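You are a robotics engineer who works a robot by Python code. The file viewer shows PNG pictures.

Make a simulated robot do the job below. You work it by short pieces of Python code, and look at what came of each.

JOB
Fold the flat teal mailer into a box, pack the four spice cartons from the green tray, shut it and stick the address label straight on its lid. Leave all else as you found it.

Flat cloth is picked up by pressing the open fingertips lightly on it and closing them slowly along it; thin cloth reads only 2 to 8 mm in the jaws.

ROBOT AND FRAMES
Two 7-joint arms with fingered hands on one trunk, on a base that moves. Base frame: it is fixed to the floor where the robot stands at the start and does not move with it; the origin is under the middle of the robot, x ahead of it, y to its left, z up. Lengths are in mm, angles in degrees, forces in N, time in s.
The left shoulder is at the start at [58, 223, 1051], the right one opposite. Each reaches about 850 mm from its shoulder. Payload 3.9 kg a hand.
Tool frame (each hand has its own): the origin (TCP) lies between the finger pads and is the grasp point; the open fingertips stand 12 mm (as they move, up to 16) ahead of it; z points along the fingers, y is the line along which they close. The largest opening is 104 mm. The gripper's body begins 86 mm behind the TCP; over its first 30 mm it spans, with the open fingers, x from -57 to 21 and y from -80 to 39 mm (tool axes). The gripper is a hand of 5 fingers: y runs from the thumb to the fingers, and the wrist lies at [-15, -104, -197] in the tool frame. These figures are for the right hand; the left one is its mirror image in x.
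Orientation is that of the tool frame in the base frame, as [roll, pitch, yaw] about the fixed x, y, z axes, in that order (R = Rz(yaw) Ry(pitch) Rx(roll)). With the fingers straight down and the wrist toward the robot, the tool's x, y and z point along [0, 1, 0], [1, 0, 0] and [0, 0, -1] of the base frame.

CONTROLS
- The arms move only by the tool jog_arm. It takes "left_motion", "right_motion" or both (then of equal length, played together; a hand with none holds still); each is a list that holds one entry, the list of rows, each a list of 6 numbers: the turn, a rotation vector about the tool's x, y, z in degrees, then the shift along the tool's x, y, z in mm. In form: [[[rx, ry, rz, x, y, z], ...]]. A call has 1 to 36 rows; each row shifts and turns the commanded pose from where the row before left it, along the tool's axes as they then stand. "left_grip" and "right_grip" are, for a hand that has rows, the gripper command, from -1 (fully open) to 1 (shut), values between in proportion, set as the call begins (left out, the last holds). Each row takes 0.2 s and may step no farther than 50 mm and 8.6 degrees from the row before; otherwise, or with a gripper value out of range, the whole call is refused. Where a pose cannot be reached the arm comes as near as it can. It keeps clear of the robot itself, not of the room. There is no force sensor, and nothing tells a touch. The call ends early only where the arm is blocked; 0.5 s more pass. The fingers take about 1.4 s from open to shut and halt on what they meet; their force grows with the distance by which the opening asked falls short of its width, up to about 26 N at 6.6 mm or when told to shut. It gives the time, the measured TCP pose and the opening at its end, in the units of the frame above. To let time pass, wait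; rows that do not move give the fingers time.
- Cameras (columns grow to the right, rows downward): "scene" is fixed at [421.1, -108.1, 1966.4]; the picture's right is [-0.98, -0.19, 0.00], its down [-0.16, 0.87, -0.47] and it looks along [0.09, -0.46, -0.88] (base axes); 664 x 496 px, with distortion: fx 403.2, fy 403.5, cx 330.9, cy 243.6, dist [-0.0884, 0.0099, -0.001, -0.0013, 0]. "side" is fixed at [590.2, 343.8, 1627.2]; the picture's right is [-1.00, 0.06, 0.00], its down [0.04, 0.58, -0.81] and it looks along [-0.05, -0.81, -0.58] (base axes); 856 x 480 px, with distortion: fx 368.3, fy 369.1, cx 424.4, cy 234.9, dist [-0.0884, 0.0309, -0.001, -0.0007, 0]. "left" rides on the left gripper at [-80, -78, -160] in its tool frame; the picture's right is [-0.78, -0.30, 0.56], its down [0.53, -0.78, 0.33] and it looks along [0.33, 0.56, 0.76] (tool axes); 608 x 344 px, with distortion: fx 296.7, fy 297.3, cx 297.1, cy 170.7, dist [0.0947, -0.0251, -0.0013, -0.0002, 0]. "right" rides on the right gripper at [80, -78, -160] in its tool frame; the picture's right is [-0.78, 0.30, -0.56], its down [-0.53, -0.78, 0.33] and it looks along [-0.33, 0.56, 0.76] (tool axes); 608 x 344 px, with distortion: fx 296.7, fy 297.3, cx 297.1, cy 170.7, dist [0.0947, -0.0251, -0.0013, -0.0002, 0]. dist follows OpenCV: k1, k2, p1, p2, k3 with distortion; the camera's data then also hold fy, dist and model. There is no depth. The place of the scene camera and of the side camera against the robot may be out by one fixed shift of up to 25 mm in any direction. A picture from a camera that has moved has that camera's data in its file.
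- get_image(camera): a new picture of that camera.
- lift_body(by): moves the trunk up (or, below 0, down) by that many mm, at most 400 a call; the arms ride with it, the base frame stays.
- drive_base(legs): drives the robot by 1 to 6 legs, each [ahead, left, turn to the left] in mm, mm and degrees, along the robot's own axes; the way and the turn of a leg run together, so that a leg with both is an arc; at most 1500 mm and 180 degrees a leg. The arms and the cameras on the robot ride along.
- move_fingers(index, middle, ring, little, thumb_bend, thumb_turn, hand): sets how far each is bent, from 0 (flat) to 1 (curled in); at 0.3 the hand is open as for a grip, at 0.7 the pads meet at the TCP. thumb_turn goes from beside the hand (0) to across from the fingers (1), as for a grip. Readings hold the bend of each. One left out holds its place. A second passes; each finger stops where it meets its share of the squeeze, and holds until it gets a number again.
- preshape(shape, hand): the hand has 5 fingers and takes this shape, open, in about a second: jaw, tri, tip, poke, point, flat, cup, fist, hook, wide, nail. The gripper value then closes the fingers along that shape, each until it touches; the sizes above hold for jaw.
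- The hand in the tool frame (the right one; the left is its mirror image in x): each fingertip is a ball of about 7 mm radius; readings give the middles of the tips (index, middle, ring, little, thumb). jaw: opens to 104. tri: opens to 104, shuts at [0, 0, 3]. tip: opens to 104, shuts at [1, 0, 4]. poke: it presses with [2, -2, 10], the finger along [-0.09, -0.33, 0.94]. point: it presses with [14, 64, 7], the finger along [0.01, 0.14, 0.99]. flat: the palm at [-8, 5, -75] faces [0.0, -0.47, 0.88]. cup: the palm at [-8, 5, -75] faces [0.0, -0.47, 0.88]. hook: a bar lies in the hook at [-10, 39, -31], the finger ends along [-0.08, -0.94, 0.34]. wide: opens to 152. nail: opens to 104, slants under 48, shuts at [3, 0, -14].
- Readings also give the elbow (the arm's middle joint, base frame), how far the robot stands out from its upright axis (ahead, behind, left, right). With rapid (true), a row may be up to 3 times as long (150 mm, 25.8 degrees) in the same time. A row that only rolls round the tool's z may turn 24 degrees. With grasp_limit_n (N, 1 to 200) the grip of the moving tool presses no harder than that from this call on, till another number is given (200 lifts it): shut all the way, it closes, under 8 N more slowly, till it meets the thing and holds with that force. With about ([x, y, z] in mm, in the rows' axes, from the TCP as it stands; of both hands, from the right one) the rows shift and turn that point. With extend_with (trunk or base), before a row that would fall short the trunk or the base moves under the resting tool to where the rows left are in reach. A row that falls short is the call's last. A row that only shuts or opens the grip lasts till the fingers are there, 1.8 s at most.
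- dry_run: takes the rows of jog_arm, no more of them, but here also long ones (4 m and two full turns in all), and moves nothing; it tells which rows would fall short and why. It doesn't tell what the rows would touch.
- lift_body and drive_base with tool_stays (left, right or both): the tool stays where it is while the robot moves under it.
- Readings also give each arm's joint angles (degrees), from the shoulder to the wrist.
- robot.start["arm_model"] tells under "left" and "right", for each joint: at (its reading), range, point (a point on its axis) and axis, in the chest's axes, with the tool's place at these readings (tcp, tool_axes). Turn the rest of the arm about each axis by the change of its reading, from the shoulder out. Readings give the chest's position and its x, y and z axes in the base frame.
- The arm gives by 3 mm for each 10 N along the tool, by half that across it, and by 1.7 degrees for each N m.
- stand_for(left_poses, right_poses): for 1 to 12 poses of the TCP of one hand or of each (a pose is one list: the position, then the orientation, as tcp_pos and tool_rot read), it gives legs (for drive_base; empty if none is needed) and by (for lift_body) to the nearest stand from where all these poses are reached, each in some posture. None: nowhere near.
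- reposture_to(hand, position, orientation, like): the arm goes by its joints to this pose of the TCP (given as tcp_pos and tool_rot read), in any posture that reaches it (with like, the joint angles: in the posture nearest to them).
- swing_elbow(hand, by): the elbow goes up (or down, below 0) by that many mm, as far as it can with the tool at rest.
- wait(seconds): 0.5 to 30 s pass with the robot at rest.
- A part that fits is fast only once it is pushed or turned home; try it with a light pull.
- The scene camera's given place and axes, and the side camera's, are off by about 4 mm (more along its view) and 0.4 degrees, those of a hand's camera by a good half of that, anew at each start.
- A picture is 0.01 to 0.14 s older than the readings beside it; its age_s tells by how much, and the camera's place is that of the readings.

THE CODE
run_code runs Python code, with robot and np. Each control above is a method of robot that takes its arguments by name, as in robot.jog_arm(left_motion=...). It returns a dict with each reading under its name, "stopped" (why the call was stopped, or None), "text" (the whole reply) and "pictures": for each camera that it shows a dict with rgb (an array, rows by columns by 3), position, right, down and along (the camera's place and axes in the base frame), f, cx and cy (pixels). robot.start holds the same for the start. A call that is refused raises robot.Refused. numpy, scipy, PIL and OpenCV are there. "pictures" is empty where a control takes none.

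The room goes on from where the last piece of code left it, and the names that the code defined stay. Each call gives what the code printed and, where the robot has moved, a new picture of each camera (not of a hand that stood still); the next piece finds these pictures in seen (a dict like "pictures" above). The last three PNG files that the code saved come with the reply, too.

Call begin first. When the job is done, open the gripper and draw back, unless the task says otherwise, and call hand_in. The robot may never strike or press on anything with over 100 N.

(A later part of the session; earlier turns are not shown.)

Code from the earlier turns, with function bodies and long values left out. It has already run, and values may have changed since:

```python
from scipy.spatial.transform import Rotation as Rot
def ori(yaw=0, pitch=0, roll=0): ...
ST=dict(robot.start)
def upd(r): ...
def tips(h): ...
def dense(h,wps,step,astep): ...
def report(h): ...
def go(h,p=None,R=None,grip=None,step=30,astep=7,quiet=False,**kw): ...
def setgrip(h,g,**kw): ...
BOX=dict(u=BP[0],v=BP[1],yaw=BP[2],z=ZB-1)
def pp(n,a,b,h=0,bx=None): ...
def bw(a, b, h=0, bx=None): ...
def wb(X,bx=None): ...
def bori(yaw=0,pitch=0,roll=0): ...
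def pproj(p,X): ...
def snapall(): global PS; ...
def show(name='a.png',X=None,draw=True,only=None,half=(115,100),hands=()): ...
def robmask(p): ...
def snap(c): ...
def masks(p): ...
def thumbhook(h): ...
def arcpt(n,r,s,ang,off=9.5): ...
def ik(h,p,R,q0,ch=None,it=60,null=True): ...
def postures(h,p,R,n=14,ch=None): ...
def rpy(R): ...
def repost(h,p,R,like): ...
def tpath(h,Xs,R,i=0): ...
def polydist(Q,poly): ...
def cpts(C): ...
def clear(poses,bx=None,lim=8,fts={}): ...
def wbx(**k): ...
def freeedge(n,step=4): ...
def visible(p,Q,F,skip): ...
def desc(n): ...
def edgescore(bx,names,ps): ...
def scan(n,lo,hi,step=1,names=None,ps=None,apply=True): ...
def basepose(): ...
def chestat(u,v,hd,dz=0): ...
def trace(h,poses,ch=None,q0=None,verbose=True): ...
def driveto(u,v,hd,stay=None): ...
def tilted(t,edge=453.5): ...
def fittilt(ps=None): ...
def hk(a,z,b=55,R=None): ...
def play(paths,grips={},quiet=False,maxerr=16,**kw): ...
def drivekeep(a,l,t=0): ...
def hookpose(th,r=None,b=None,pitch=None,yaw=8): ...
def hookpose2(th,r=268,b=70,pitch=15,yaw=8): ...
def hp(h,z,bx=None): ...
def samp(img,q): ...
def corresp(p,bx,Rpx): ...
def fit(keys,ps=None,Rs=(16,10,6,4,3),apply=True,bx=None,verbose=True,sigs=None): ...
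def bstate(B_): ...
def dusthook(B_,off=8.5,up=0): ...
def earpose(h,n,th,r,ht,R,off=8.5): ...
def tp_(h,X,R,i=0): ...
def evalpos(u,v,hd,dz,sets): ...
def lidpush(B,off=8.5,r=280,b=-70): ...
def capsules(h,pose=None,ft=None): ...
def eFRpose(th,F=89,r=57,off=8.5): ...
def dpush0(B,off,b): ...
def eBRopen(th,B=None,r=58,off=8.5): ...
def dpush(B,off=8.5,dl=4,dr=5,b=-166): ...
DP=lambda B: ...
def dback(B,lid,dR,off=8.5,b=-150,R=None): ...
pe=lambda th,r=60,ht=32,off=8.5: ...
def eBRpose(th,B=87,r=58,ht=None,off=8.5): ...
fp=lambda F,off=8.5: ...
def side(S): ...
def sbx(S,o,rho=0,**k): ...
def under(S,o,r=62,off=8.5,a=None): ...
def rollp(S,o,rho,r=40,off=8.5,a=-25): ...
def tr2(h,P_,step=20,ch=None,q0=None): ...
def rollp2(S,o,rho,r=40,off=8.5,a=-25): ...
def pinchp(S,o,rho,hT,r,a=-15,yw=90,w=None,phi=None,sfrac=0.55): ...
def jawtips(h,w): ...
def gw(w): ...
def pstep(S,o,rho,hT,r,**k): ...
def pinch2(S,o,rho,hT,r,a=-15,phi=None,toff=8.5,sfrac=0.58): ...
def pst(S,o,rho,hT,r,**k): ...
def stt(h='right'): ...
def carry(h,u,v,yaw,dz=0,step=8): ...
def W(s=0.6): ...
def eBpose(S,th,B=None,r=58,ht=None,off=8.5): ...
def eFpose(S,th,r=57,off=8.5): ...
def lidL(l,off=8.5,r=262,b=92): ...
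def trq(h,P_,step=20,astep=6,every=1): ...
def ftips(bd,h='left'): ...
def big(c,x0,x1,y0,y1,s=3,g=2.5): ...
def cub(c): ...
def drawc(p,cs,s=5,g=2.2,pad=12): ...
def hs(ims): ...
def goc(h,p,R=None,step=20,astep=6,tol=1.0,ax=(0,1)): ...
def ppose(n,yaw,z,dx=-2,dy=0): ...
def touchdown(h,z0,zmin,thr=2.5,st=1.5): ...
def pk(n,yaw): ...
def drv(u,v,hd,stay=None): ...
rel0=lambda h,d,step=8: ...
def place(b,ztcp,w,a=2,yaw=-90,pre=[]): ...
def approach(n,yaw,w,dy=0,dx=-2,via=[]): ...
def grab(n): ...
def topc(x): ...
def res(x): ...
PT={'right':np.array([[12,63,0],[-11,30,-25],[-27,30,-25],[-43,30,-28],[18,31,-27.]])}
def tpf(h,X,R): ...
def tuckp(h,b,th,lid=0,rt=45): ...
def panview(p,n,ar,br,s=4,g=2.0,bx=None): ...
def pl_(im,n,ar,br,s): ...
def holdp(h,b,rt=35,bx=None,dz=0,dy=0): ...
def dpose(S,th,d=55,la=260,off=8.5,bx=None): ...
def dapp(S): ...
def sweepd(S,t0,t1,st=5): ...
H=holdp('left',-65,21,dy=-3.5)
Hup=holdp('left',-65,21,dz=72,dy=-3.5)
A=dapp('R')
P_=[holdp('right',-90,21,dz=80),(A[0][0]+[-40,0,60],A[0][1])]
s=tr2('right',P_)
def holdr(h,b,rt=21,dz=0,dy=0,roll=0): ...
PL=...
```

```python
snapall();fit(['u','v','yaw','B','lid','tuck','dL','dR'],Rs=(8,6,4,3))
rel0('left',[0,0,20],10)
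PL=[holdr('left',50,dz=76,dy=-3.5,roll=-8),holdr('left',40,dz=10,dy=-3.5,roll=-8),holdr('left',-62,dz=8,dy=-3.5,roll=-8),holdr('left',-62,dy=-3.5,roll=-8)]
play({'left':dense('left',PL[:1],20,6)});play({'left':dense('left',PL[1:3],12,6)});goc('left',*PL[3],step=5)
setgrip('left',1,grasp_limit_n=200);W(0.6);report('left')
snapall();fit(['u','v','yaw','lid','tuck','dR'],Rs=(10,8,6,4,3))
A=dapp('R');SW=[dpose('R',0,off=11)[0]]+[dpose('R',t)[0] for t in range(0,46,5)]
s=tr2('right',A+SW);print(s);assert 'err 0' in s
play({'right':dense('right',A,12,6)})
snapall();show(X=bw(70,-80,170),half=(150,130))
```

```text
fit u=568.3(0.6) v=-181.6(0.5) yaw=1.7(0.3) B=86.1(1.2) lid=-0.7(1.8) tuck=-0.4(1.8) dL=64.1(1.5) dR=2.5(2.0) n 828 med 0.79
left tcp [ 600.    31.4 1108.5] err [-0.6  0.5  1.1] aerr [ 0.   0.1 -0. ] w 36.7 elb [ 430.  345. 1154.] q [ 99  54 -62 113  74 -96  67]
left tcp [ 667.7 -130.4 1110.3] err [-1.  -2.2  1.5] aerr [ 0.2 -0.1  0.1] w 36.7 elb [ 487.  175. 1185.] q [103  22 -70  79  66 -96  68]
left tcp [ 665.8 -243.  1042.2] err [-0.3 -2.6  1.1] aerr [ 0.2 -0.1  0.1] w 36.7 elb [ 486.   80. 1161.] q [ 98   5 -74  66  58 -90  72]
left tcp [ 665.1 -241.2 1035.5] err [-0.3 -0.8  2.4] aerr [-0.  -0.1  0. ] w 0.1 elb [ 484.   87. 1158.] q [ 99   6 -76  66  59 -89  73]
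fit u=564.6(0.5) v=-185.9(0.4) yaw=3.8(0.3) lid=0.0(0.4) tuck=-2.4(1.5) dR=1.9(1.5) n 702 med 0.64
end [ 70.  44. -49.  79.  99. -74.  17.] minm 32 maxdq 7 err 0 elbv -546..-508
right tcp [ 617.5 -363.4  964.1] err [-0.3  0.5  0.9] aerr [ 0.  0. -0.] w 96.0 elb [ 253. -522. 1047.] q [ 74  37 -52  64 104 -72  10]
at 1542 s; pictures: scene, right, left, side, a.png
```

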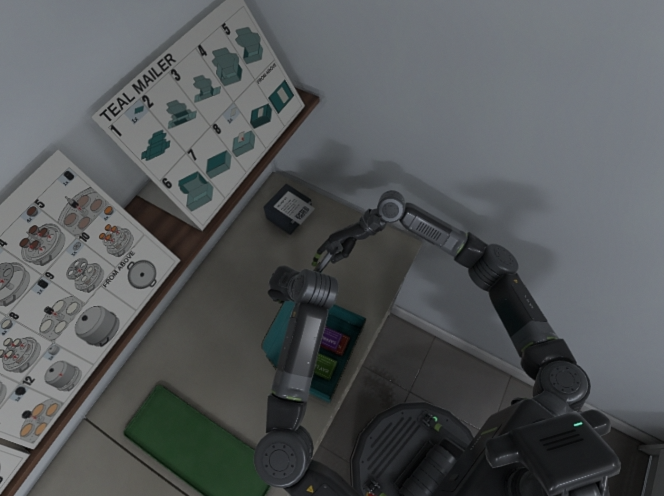

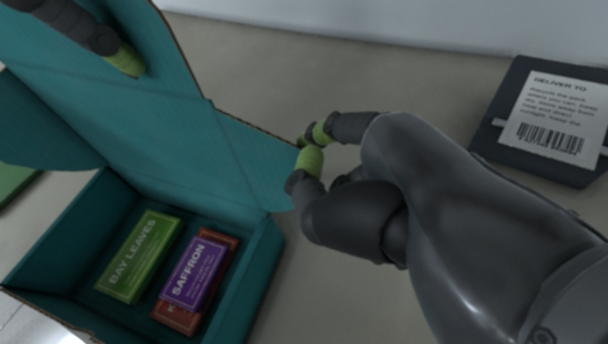

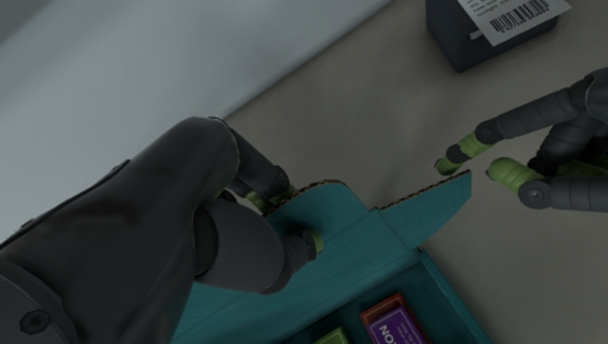

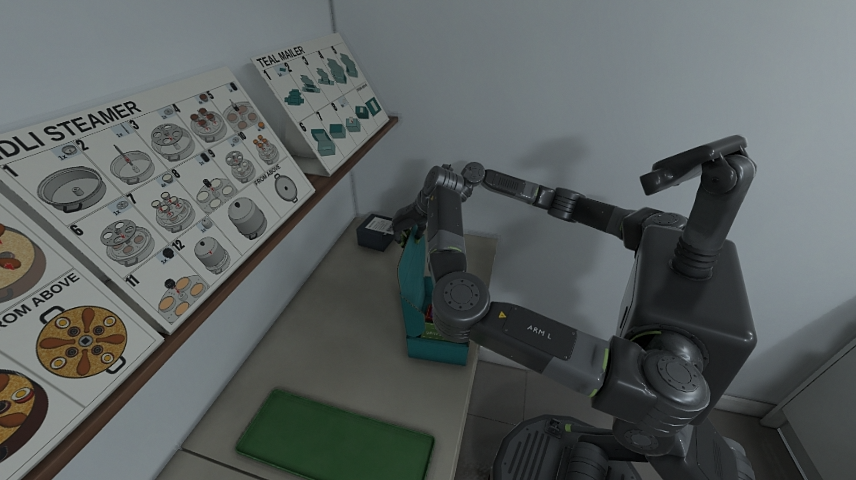

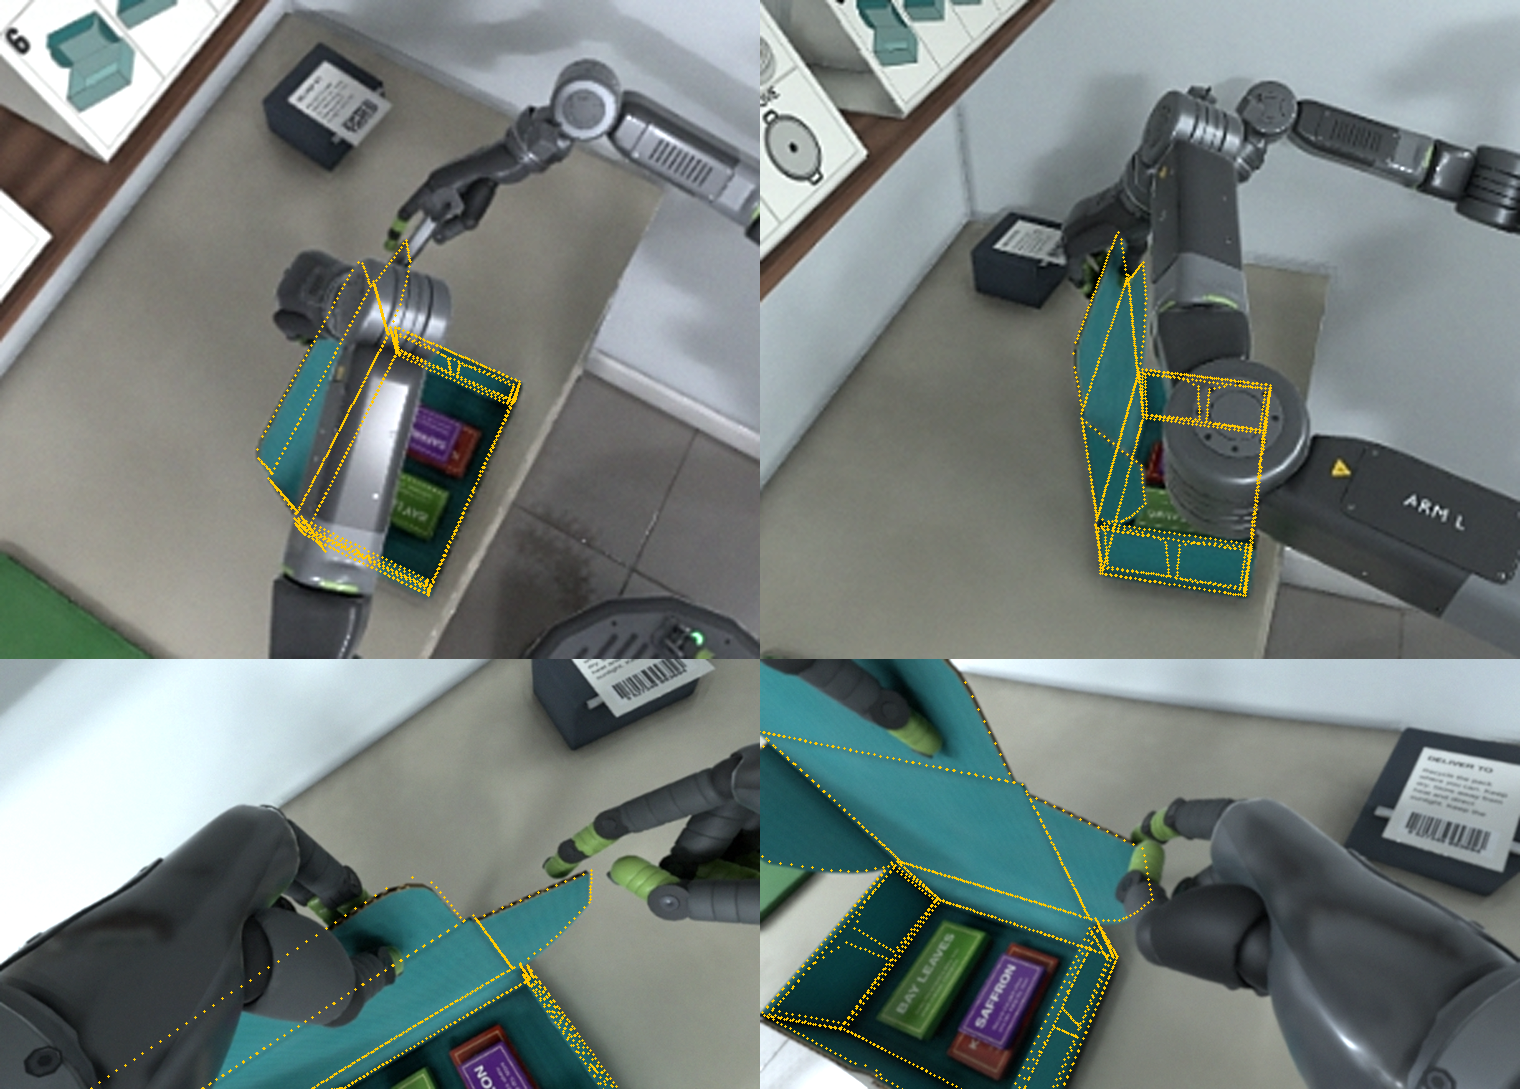

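```python
LV=[PS['right'],PS['left']]   # label views kept for later
BOX['tuck']=-1
play({'right':SW});BOX['dR']=35
snapall();fit(['u','v','yaw','lid','dR'],Rs=(14,10,6,4,3))
assert abs(BOX['dR']-36)<12
sweepd('R',BOX['dR'],70)
assert abs(BOX['dR']-68)<12
sweepd('R',BOX['dR'],96)
show(X=bw(70,-80,170),half=(150,130))
```

```text
right tcp [ 570.4 -358.9  970.8] err [ 0.5 -0.3  1.5] aerr [ 0.  -0.2 -0.4] w 0.0 elb [ 223. -549. 1047.] q [ 72  44 -52  79 101 -72  17]
fit u=558.8(0.6) v=-175.7(0.5) yaw=-1.2(0.3) lid=-4.1(0.3) dR=29.4(1.9) n 656 med 0.81
right tcp [ 541.9 -329.2  973.6] err [ 0.8 -0.7  1.2] aerr [ 0.2  0.  -0.2] w 95.7 elb [ 190. -563. 1051.] q [ 70  51 -55  97  92 -65  35]
fit u=558.3(0.6) v=-175.0(0.5) yaw=-1.1(0.3) lid=-4.4(0.3) dR=64.6(1.6) n 629 med 0.8
right tcp [ 535.6 -304.1  972.3] err [ 0.6 -1.8 -0.1] aerr [ 0.4 -0.  -0.1] w 0.0 elb [ 190. -565. 1053.] q [ 71  50 -57 104  84 -64  43]
fit u=558.2(0.4) v=-175.0(0.4) yaw=-1.4(0.2) lid=-4.0(0.3) dR=91.2(2.2) n 770 med 1.07
at 1549 s; pictures: scene, right, side, a.png
```

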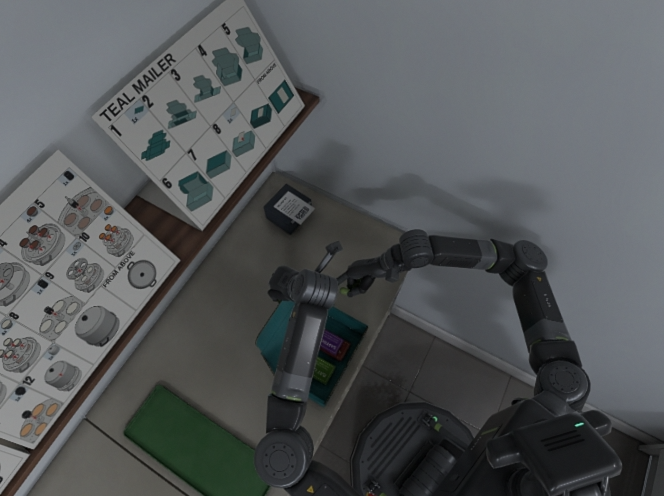

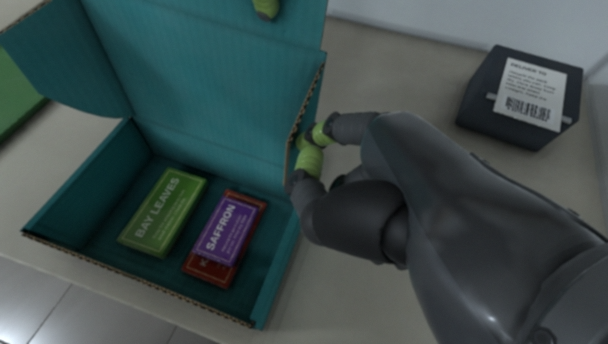

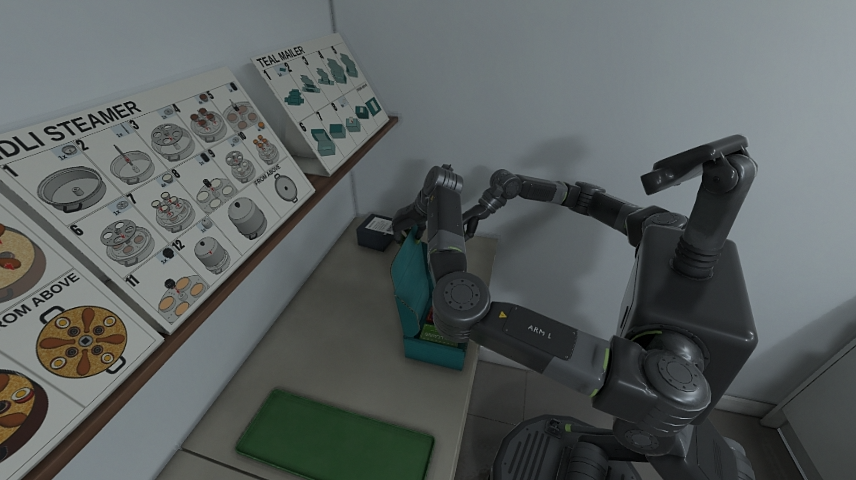

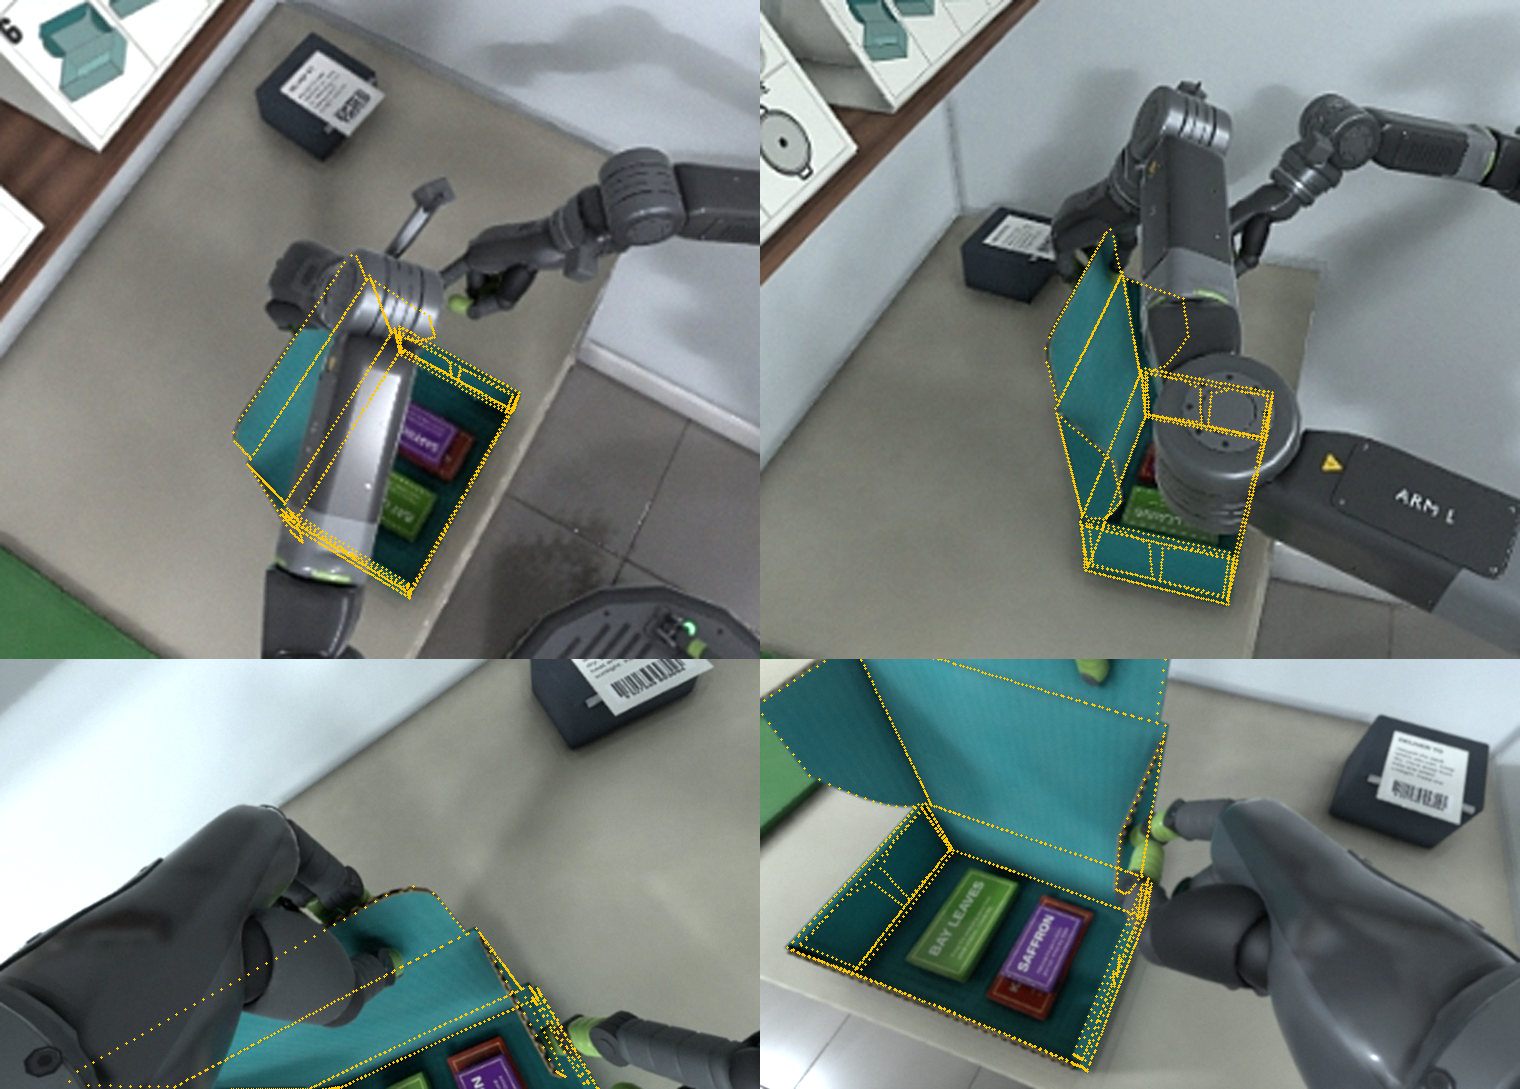

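```python
LV.append(PS['right'])
sweepd('R',96,107)
P_=[dpose('R',t,off=o)[0] for t,o in [(98,9),(90,9),(82,9),(74,10),(66,12),(58,15),(52,22)]]
play({'right':dense('right',P_,8,4)})
rel0('right',[-10,-45,15],15);BOX['dR']=65
snapall();fit(['u','v','yaw','lid','dR'],Rs=(12,8,6,4,3))
setgrip('left',gw(36));W(0.5)
snapall();fit(['u','v','yaw','B','lid','tuck','dR','dL'],Rs=(12,8,6,4,3));show(X=bw(70,0,170),half=(190,160))
for b in (0,30):
  for k in (0.1,0.25):
    P_=[tuckp('left',b,t,BOX['lid']-t*k,48) for t in range(0,101,10)];print(b,k,tr2('left',P_))
for t in (30,60,100):
    bx=wbx(tuck=t,lid=-t*0.15);print(t,clear({'left':holdp('left',20,48,bx)},bx,8,{'left':jawtips('left',3)}))
```

```text
right tcp [ 533.9 -291.7  972.9] err [-0.2 -0.8  1.5] aerr [ 0.2 -0.2 -0. ] w 95.9 elb [ 197. -561. 1050.] q [ 72  49 -58 107  80 -64  47]
fit u=560.4(0.4) v=-175.5(0.4) yaw=-0.9(0.2) lid=-3.3(0.3) dR=100.3(2.8) n 773 med 0.8
right tcp [ 562.5 -355.5  970.4] err [ 1.8 -1.5  0.3] aerr [ 0.2 -0.1  0.1] w 0.1 elb [ 200. -558. 1049.] q [ 71  48 -54  86  98 -67  25]
right tcp [ 552.2 -400.4  985.7] err [ 1.5 -1.3  0.6] aerr [ 0.2 -0.1 -0.1] w 0.1 elb [ 186. -569. 1055.] q [ 72  51 -51  83 102 -72  20]
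fit u=564.8(0.6) v=-180.3(0.4) yaw=1.4(0.3) lid=-1.2(0.3) dR=69.3(1.0) n 743 med 0.89
fit u=565.1(0.7) v=-180.0(0.4) yaw=1.7(0.3) B=85.8(1.2) lid=-0.2(2.0) tuck=-2.2(2.2) dR=69.4(1.1) dL=66.9(4.2) n 750 med 0.91
0 0.1 end [ 37.   5. -58.  93. -89. -72.  83.] minm 6 maxdq 37 err 0 elbv 67..135
0 0.25 end [ 41.   3. -53.  95. -69. -71.  71.] minm 11 maxdq 29 err 0 elbv 74..135
30 0.1 end [ 33.   9. -56.  98. -90. -70.  83.] minm 5 maxdq 37 err 0 elbv 84..165
30 0.25 end [ 37.   6. -50. 101. -69. -69.  69.] minm 11 maxdq 29 err 0 elbv 91..165
30 l.f3-tuck:1 l.f2-tuck:0 l.f0-tuck:-1 l.f1-tuck:0 l.th-tuck:-3
60 l.f3-tuck:1 l.f2-tuck:0 l.f0-tuck:-1 l.f1-tuck:0 l.th-tuck:-2
100 l.f3-tuck:1 l.f2-tuck:0 l.f0-tuck:-1 l.f1-tuck:-1 l.th-tuck:-2
at 1557 s; pictures: scene, right, left, side, a.png
```

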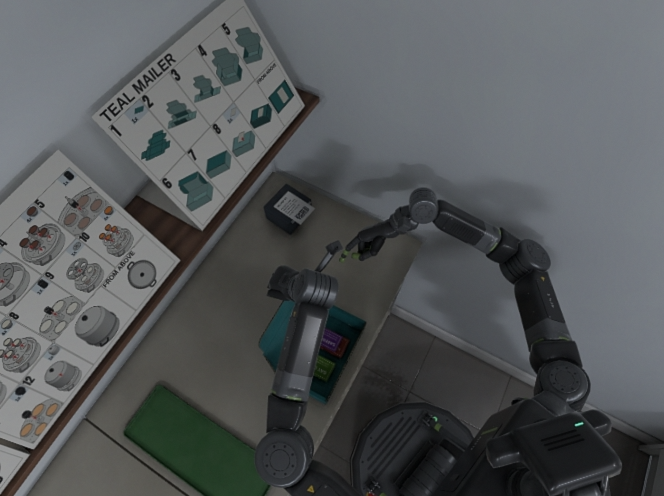

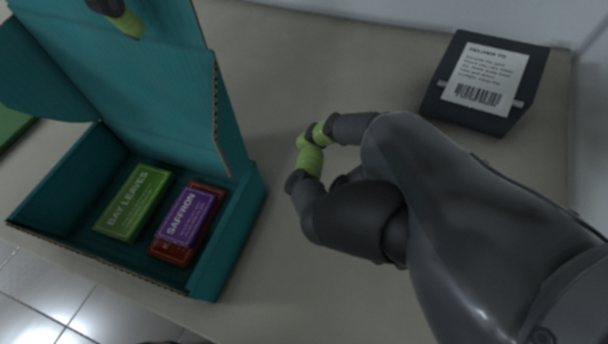

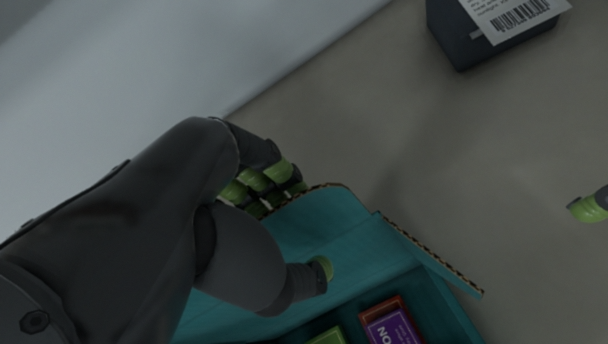

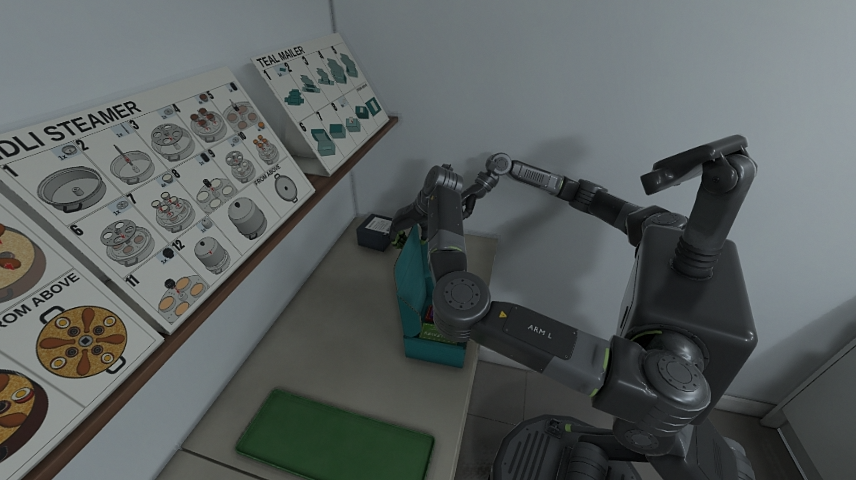

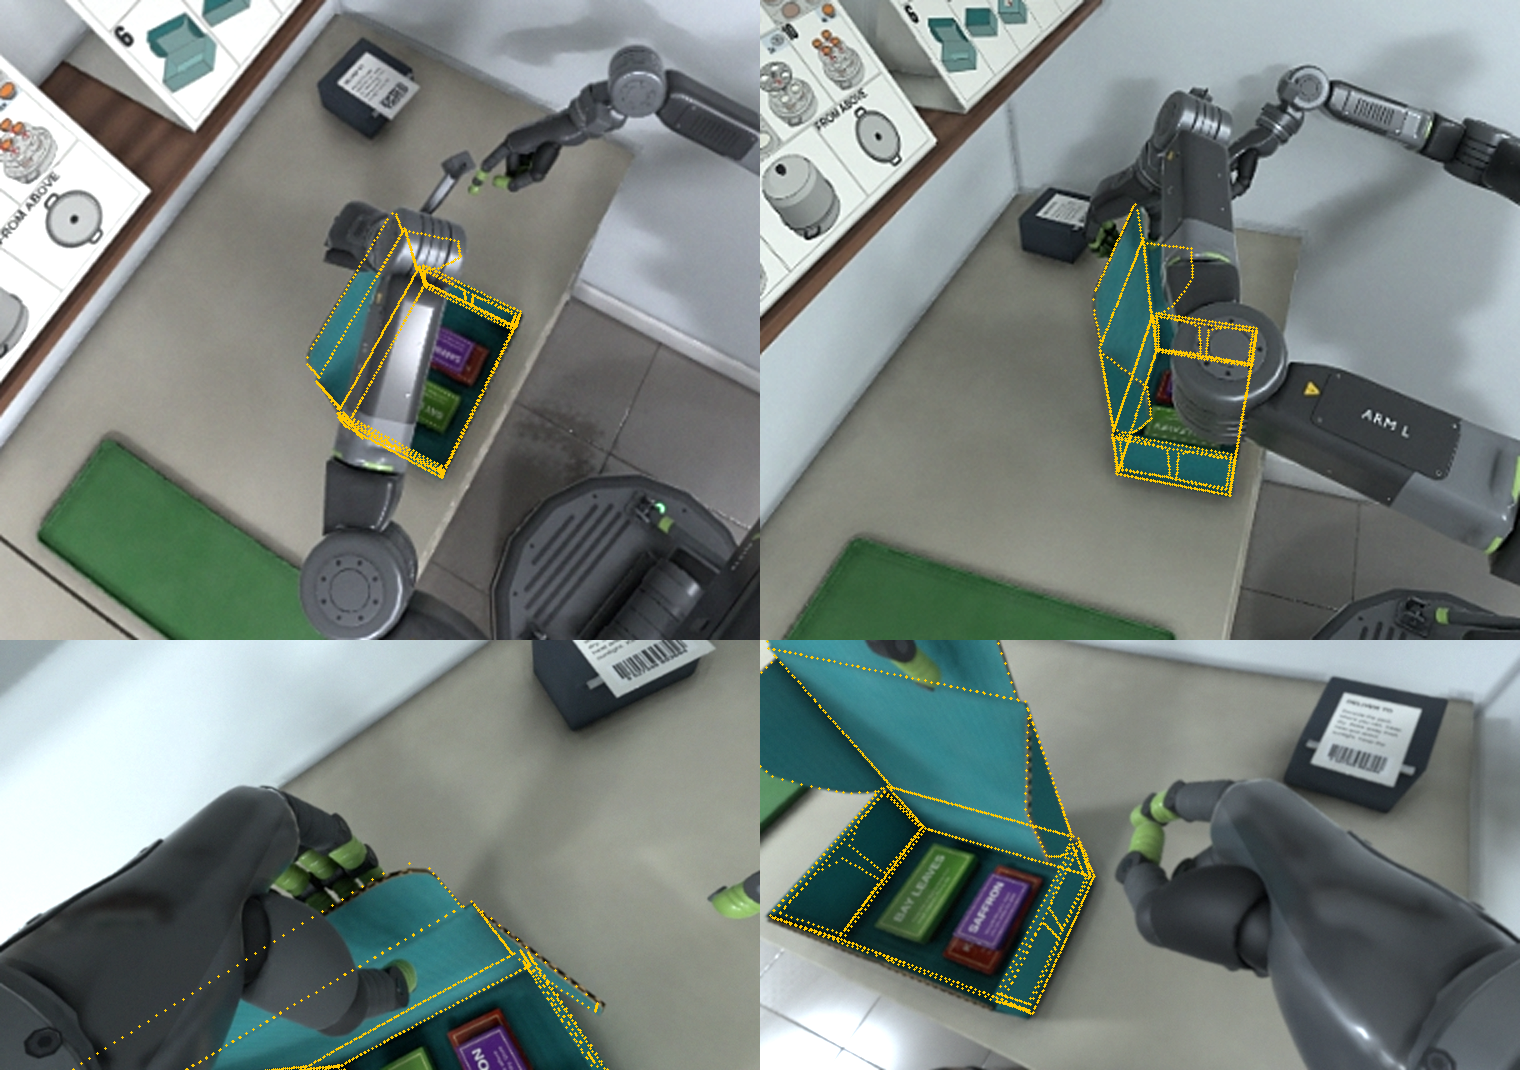

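```python
BOX.update(dL=65,tuck=-1)
def lbx(phi,th=None,B=None,**k):
    B=np.interp(phi,[-5,30],[86,88.5]) if B is None else B
    return wbx(B=B,lid=phi+90-B,**({} if th is None else dict(tuck=th)),**k)
def epose(S,phi,th,d=40,la=262,off=8.5,bx=None):
    h,sg=side(S);bx=lbx(phi,**{'d'+S:th})
    return tpf(h,pp('d'+S,la,sg*(110+d),-off,bx),bori(-sg*5,np.interp(phi,[0,55],[-2,10]),-sg*36)),bx
def tpush(h,phi,th,b,rt=38,off=8.5,pit=40,yaw=0):
    bx=lbx(phi,th,dL=90,dR=90);return tpf(h,pp('tuck',302+rt,b,-off,bx),bori(yaw,pit,0)),bx
def bstop(b=80,hh=62,off=9): return tpf('left',pp('B',76+hh,b,-off,wbx(B=88)),bori(-20,-18,-50))
for phi in (0,30,55):
    a,_=epose('L',phi,96);b_,_=epose('R',phi,96);bx=lbx(phi,70,dL=96,dR=96);print(phi,clear({'left':a,'right':b_},bx,8,PT))
for phi,th in ((45,70),(58,100),(68,104)):
    a,bx=tpush('right',phi,th,55);print(phi,clear({'left':bstop(),'right':a},bx,10,PT))
sets={'tL':('left',[tuckp('left',20,t,-t*0.2,48) for t in range(0,101,10)]),'tR':('right',[tuckp('right',0,t,-t*0.2,48) for t in range(0,101,10)]),
'eL':('left',[epose('L',p,96)[0] for p in (0,20,40,55)]),'eR':('right',[epose('R',p,96)[0] for p in (0,20,40,55)]),'bs':('left',[bstop()]),'tp':('right',[tpush('right',p,t,55)[0] for p,t in((45,70),(68,104))])}
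for u,v,hd in [(79,-56,-15),(30,-70,-8),(0,-90,-3),(-30,-90,0),(20,-110,0)]: evalpos(u,v,hd,0,sets)
```

```text
0 l.f0-dL:-1 r.f0-dR:0 HANDS f0-f0:212
30 l.f0-dL:0 r.f0-dR:-1 HANDS f0-f0:212
55 l.f0-dL:0 r.f0-dR:-1 HANDS f0-f0:212
45 l.f0-B:0 l.th-B:0 l.f0-lid:7 l.th-lid:-5 l.th-eBL:3 l.th-oL:4 l.th-sL:0 l.th-iL:0 l.th-dL:-5 r.f0-tuck:0 HANDS th-f0:138
58 l.f0-B:0 l.th-B:0 l.f0-lid:7 l.th-lid:-3 l.th-eBL:3 l.th-oL:4 l.th-sL:0 l.th-iL:0 l.th-dL:-3 r.f0-tuck:0 HANDS th-f0:129
68 l.f0-B:0 l.th-B:0 l.f0-lid:7 l.th-lid:-2 l.th-eBL:3 l.th-oL:4 l.th-sL:0 l.th-iL:0 l.th-dL:-2 r.f0-F:9 r.f0-tuck:0 HANDS th-f0:130
(79, -56, -15, 0)  tL:e0 m9 ev155| tR:e0 m32 ev-461| eL:e18 m0 ev374| eR:e0 m25 ev-578| bs:e0 m53 ev311| tp:e0 m4 ev-359|
(30, -70, -8, 0)  tL:e0 m22 ev152| tR:e0 m33 ev-456| eL:e0 m9 ev361| eR:e0 m28 ev-591| bs:e0 m46 ev256| tp:e0 m9 ev-371|
(0, -90, -3, 0)  tL:e0 m16 ev140| tR:e0 m34 ev-455| eL:e0 m18 ev343| eR:e0 m28 ev-607| bs:e0 m40 ev203| tp:e0 m12 ev-381|
(-30, -90, 0, 0)  tL:e819 m0 ev67| tR:e0 m33 ev-446| eL:e0 m26 ev329| eR:e0 m32 ev-601| bs:e5 m0 ev122| tp:e0 m15 ev-382|
(20, -110, 0, 0)  tL:e0 m18 ev143| tR:e0 m34 ev-473| eL:e0 m15 ev340| eR:e0 m21 ev-634| bs:e0 m41 ev204| tp:e0 m9 ev-387|
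at 1557 s; pictures: none, as the robot has not moved
```

```python
P_=[holdr('left',40,dz=10,dy=-3.5,roll=-8),holdr('left',50,dz=85,dy=-3.5,roll=-8),(np.array([620,60,1120.]),ori(-5,0,-8))]
s=tr2('left',P_);print(s);assert 'err 0' in s
rel0('left',[0,0,8],5);play({'left':dense('left',P_,15,6)})
Rr=bori(0,0,35);P_=[tpf('right',bw(10,-200,110),Rr),tpf('right',bw(10,-160,36),Rr),tpf('right',bw(10,-136,36),Rr)]
s=tr2('right',P_);print(s);assert 'err 0' in s
for q in dense('right',P_,20,15): print(clear({'right':q},BOX,10),end='|')
play({'right':dense('right',P_,15,6)})
rel0('right',[0,50,0],5);BOX['v']+=44
snapall();fit(['u','v','yaw']);show(X=bw(20,0,100),half=(190,160));print(wb(tips('right')[0]))
```

```text
end [117.  58. -83. 109.  81. -86.  63.] minm 28 maxdq 12 err 0 elbv 107..369
left tcp [ 665.9 -243.1 1042.8] err [ 0.5 -2.8  1.7] aerr [ 0.1 -0.   0. ] w 34.2 elb [ 484.   80. 1163.] q [100   5 -75  65  60 -89  72]
left tcp [ 620.    58.2 1119.4] err [ 0.  -1.8 -0.6] aerr [ 0.2 -0.   0.3] w 34.2 elb [ 428.  353. 1161.] q [100  55 -62 109  74 -97  61]
end [ 36.  48. -39. 100.  76. -51.  22.] minm 44 maxdq 5 err 0 elbv -566..-535
||||||||||||r.f0-eBR:9 r.f0-oR:5|right tcp [ 517.7 -331.3  813.3] err [ 1.1 -2.4 -0.2] aerr [-0.1 -0.1  0. ] w 0.1 elb [ 132. -565.  994.] q [ 49  54 -59 100  82 -40  26]
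right tcp [ 515.2 -279.6  814.4] err [-1.4 -0.6  0.9] aerr [-0.1 -0.1  0. ] w 0.1 elb [ 149. -552.  980.] q [ 49  50 -60 105  70 -41  39]
fit u=564.3(0.4) v=-139.6(0.4) yaw=1.4(0.2) n 555 med 0.61
[  10.4 -127.    37. ]
at 1569 s; pictures: scene, right, left, side, a.png
```

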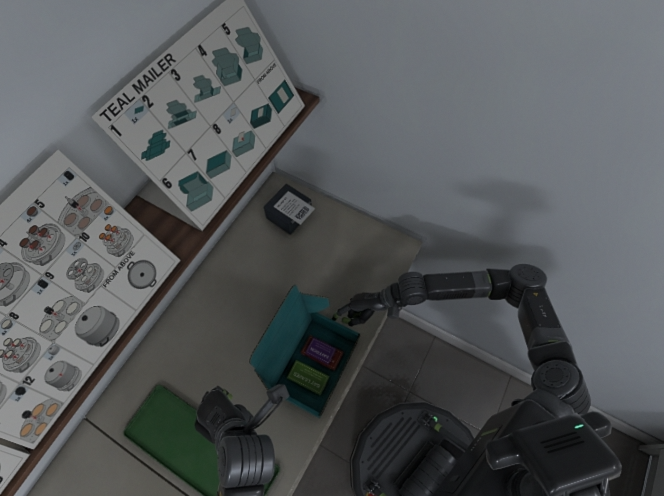

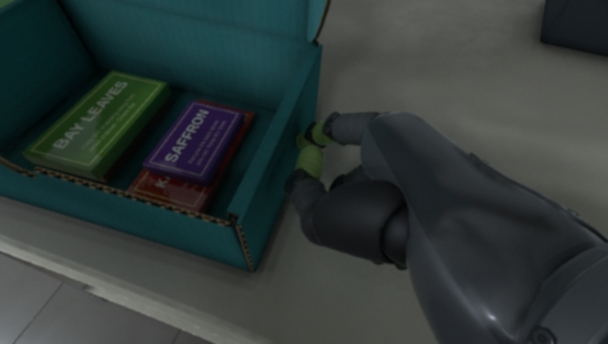

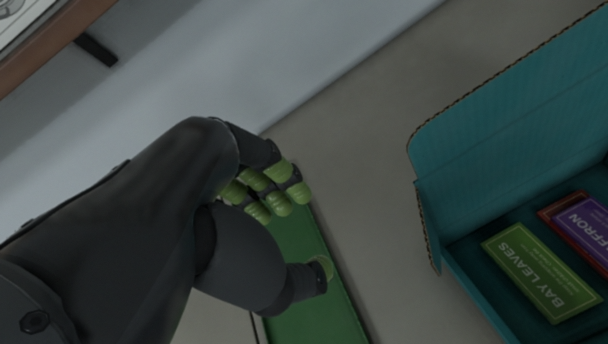

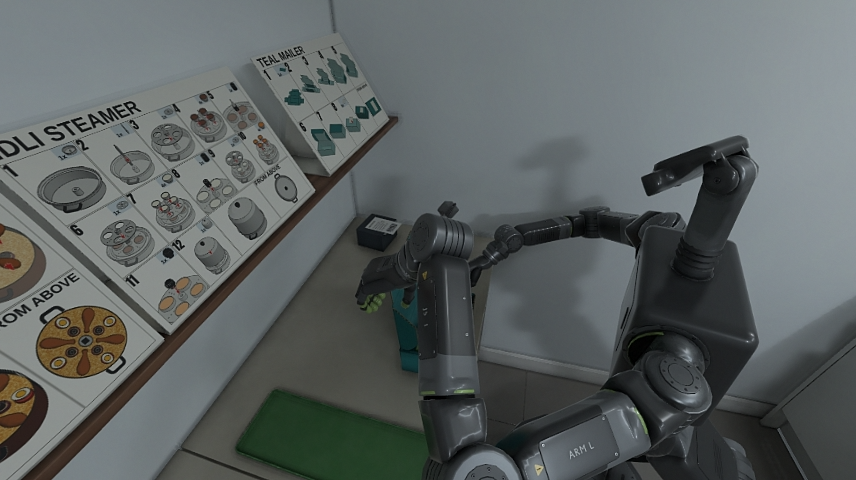

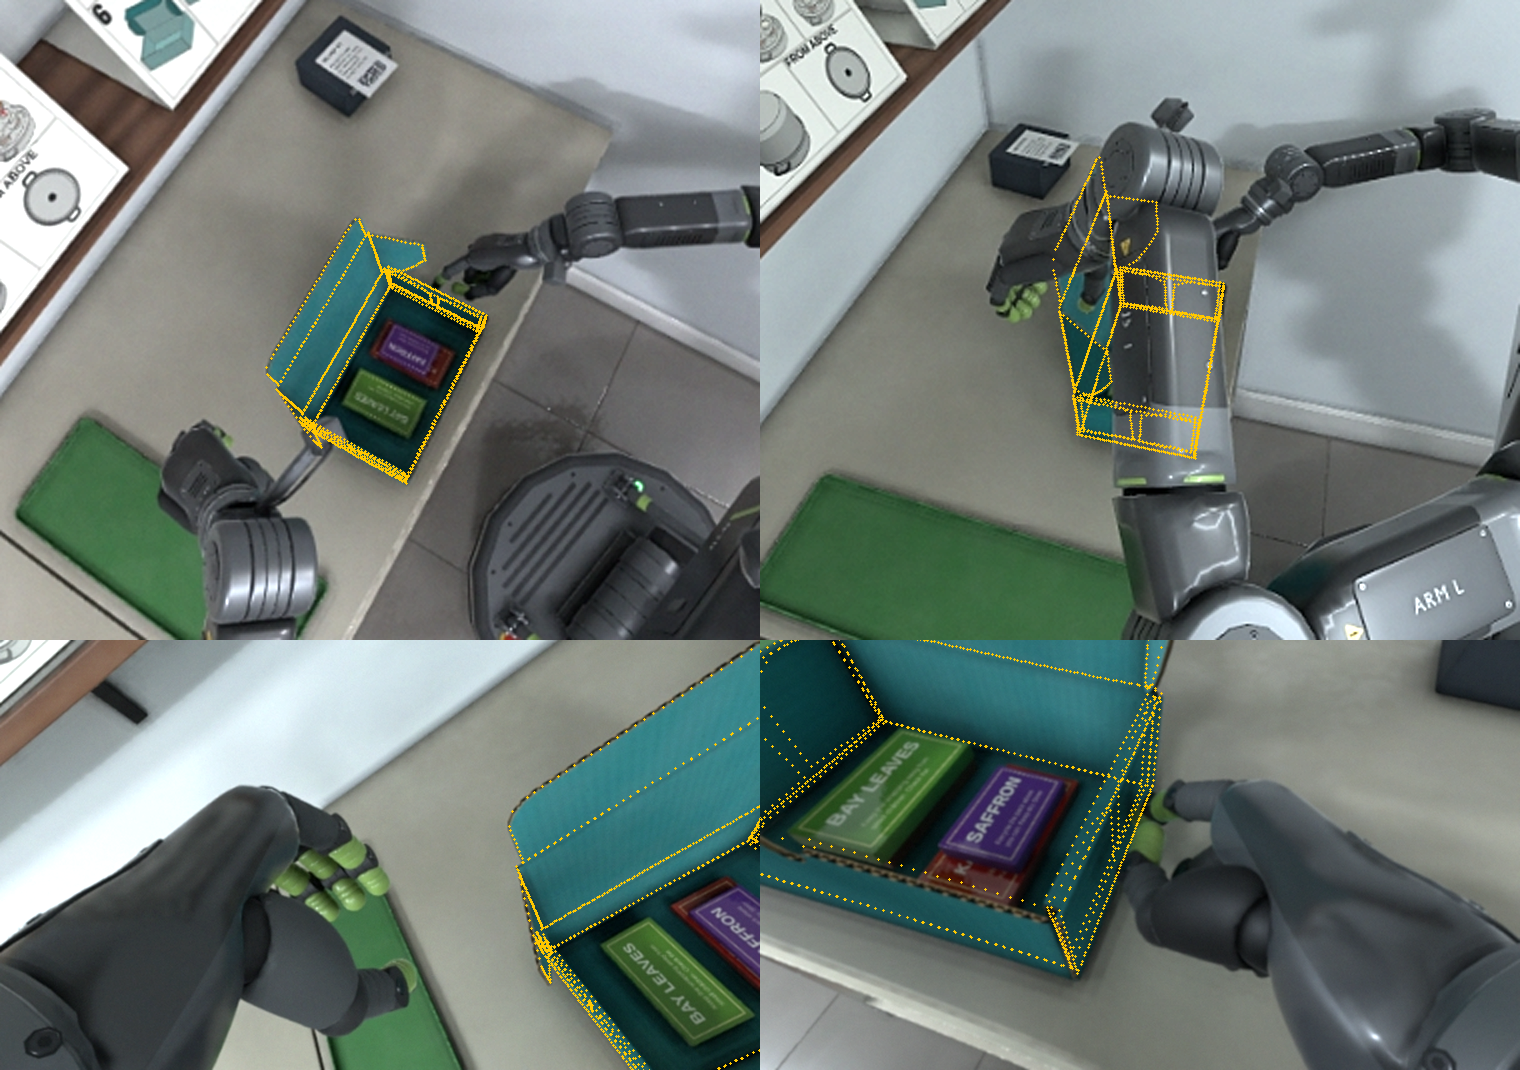

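```python
rel0('right',[0,50,0],5);BOX['v']+=50
rel0('right',[0,-30,10],8);rel0('right',[-10,-30,90],15)
snapall();fit(['u','v','yaw','B','lid','F','dL','dR','tuck']);
def bstop(b=90,hh=60,off=9): return tpf('left',pp('B',76+hh,b,-off,wbx(B=88)),bori(-45,-10,-42))
for phi,th in ((45,70),(68,104)):
    a,bx=tpush('right',phi,th,55);print(phi,clear({'left':bstop(),'right':a},bx,10,PT))
for yw,pt,rl in [(-60,-10,-25),(-70,10,-20),(-80,25,-15),(-30,-30,-40)]:
    po=tpf('left',pp('B',76+60,90,-9,wbx(B=88)),bori(yw,pt,rl));print(yw,pt,rl,clear({'left':po},lbx(45,70,dL=90,dR=90),10,PT),wb(po[0]+po[1]@[15,-104,-197]).round(0))
```

```text
right tcp [ 516.8 -229.7  811.2] err [ 0.2 -0.8 -2.3] aerr [-0.1 -0.1  0. ] w 96.1 elb [ 166. -530.  957.] q [ 48  45 -60 107  59 -44  49]
right tcp [ 516.7 -259.6  823. ] err [ 0.2 -0.6 -0.5] aerr [-0.1 -0.1  0. ] w 96.1 elb [ 159. -549.  976.] q [ 50  49 -61 107  66 -43  44]
right tcp [ 504.8 -288.5  914.1] err [-1.8  0.4  0.6] aerr [-0.1 -0.1  0. ] w 96.1 elb [ 148. -571. 1017.] q [ 58  55 -55 113  77 -52  44]
fit u=558.5(0.5) v=-90.0(0.4) yaw=2.3(0.2) B=83.9(1.3) lid=2.2(2.2) F=91.3(0.8) dL=63.4(1.1) dR=68.5(2.6) tuck=-3.8(2.0) n 701 med 0.72
45 l.f0-B:0 l.th-B:0 l.f0-lid:8 l.th-lid:3 l.th-eBL:1 l.th-oL:0 l.th-sL:1 l.th-iL:3 l.th-dL:3 r.f0-tuck:0 HANDS th-f0:159
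68 l.f0-B:0 l.th-B:0 l.f0-lid:8 l.th-lid:4 l.th-eBL:1 l.th-oL:0 l.th-sL:1 l.th-iL:3 l.th-dL:4 r.f0-F:9 r.f0-tuck:-1 HANDS th-f0:148
-60 -10 -25 l.f0-B:0 l.th-B:3 l.f0-lid:6 l.th-lid:3 l.th-eBL:4 l.th-oL:3 l.th-sL:5 l.th-iL:5 l.th-dL:3 [126. 263. 248.]
-70 10 -20 l.f0-B:0 l.th-B:-2 l.f0-lid:4 l.th-lid:4 l.th-eBL:-1 l.th-oL:-5 l.th-sL:-4 l.th-iL:1 l.th-dL:4 [ 98. 305. 203.]
-80 25 -15 l.f0-B:0 l.th-B:1 l.f0-lid:3 l.th-lid:9 l.th-eBL:1 l.th-oL:-3 l.th-sL:0 l.th-iL:5 l.f0-dL:7 l.th-dL:9 [101. 331. 155.]
-30 -30 -40 l.f0-B:0 l.th-B:6 l.f0-lid:8 l.th-lid:6 l.th-eBL:7 l.th-oL:7 l.th-sL:9 l.th-iL:9 l.th-dL:6 [140. 274. 234.]
at 1575 s; pictures: scene, right, side
```

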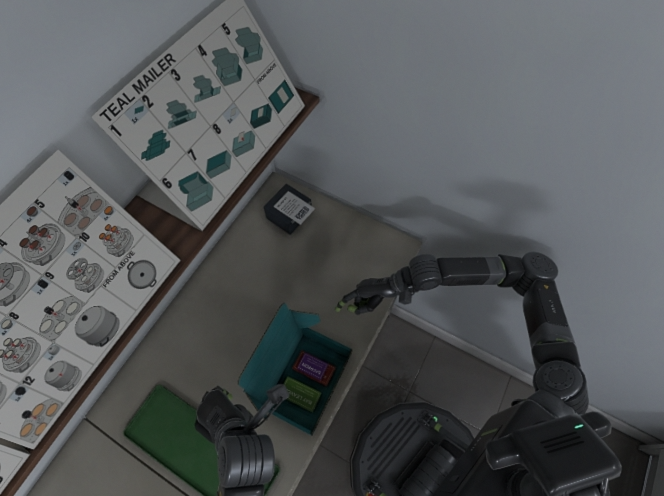

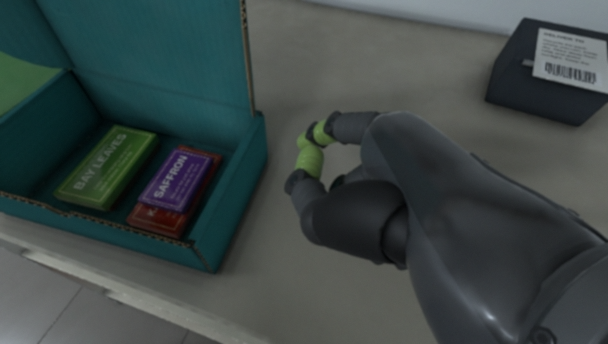

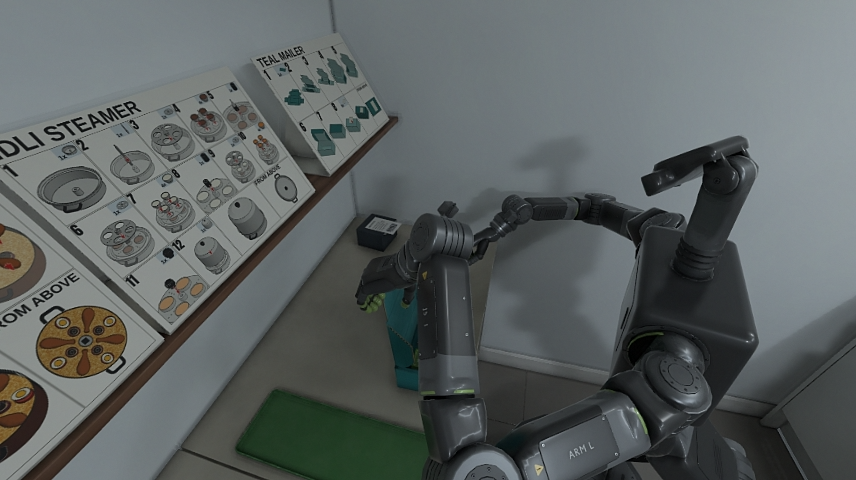

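```python
BOX.update(u=562,B=85.5,lid=0,F=88.5,tuck=-1.5,dL=64.5,dR=69)
def bstop(b=98,hh=60,off=9): return tpf('left',pp('B',76+hh,b,-off,wbx(B=88)),bori(-20,-24,-48))
print(clear({'left':bstop()},lbx(45,70,dL=90,dR=90),10,PT))
sets={'tR':('right',[tuckp('right',0,t,-t*0.2,48) for t in range(0,101,10)]),
'eL':('left',[epose('L',p,96)[0] for p in (0,20,40,55)]),'eR':('right',[epose('R',p,96)[0] for p in (0,20,40,55)]),'bs':('left',[bstop()]),'tp':('right',[tpush('right',p,t,55,pit=45,yaw=25)[0] for p,t in((45,70),(68,104))])}
for u,v,hd in [(20,-40,-5),(0,-40,-5),(-20,-40,-5),(-20,-60,0),(-40,-50,-5),(0,-70,0)]: evalpos(u,v,hd,0,sets)
```

```text
l.f0-B:0 l.th-B:4 l.f0-lid:8 l.th-lid:8 l.th-eBL:5 l.th-oL:1 l.th-sL:2 l.th-iL:7 l.th-dL:8
(20, -40, -5, 0)  tR:e0 m28 ev-380| eL:e0 m10 ev431| eR:e0 m24 ev-547| bs:e0 m35 ev298| tp:e0 m13 ev-416|
(0, -40, -5, 0)  tR:e0 m24 ev-371| eL:e0 m14 ev426| eR:e0 m28 ev-539| bs:e0 m33 ev273| tp:e0 m16 ev-415|
(-20, -40, -5, 0)  tR:e0 m18 ev-361| eL:e0 m18 ev420| eR:e0 m32 ev-531| bs:e0 m21 ev235| tp:e0 m20 ev-412|
(-20, -60, 0, 0)  tR:e0 m26 ev-373| eL:e0 m22 ev406| eR:e0 m27 ev-555| bs:e16 m17 ev217| tp:e0 m17 ev-422|
(-40, -50, -5, 0)  tR:e7 m11 ev-354| eL:e0 m22 ev411| eR:e0 m36 ev-528| bs:e16 m17 ev220| tp:e0 m24 ev-413|
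(0, -70, 0, 0)  tR:e0 m28 ev-384| eL:e0 m18 ev409| eR:e0 m23 ev-568| bs:e0 m18 ev216| tp:e0 m15 ev-425|
at 1575 s; pictures: none, as the robot has not moved
```

```python
P_=[(np.array([600,160,1100.]),ori(-5,0,-15)),(np.array([560,170,980.]),ori(-5,-2,-30))];s=tr2('left',P_);print(s)
play({'left':dense('left',P_[:1],20,6)})
drv(0,-45,-5,'both')
s=tr2('left',P_[1:]);print(s);assert 'err 0' in s
play({'left':dense('left',P_[1:],20,6)});upd(robot.preshape(shape='point',hand='left'));W(0.8)
upd(robot.preshape(shape='jaw',hand='right'));setgrip('right',gw(36),grasp_limit_n=200)
P_=[(np.array([520,-240,1090.]),ori(3,0,5))];s=tr2('right',P_);print(s);assert 'err 0' in s
play({'right':dense('right',P_,20,6)})
snapall();fit(['u','v','yaw','B','lid','F','dL','dR','tuck']);show(X=bw(50,0,150),half=(190,160))
Hup=holdp('right',5,46,dz=52,dy=3.5);H=holdp('right',5,46,dy=3.5)
P_=[(Hup[0]+[-80,-20,5],Hup[1]),Hup,H];print(tr2('right',P_))
for q in dense('right',P_,20,15): print(clear({'right':q},BOX,10),end='|')
```

```text
end [ 65.  98. -59. 123.  93. -44.  47.] minm 20 maxdq 18 err 0 elbv 382..476
left tcp [ 598.5  158.  1101.1] err [-1.5 -2.   1.1] aerr [ 0.2  0.3 -0.2] w 34.2 elb [ 335.  430. 1134.] q [ 92  77 -55 113  84 -85  51]
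drive None [ -0.9 -40.8  -4.6]
end [ 73.  63. -58.  99.  85. -59.  41.] minm 40 maxdq 8 err 0 elbv 414..452
left tcp [561.8 171.4 978.7] err [ 1.8  1.4 -1.3] aerr [-0.3 -0.1  0.3] w 34.2 elb [ 223.  448. 1078.] q [ 72  64 -57  99  86 -59  40]
end [109.  45. -81. 100.  79. -79.  51.] minm 36 maxdq 6 err 0 elbv -548..-499
right tcp [ 521.4 -240.4 1092.3] err [ 1.4 -0.4  2.3] aerr [-0.1  0.1 -0.2] w 34.8 elb [ 257. -487. 1136.] q [ 94  40 -59 100  69 -93  48]
fit u=560.4(0.7) v=-90.2(0.4) yaw=2.2(0.2) B=85.0(1.1) lid=1.0(1.8) F=87.9(0.6) dL=63.4(1.1) dR=66.9(1.1) tuck=-2.7(1.9) n 1037 med 0.76
end [105.  -1. -79.  40.  73. -79.  31.] minm 14 maxdq 22 err 0 elbv -484..-223
||||||||||||||||
at 1592 s; pictures: scene, right, left, side, a.png
```

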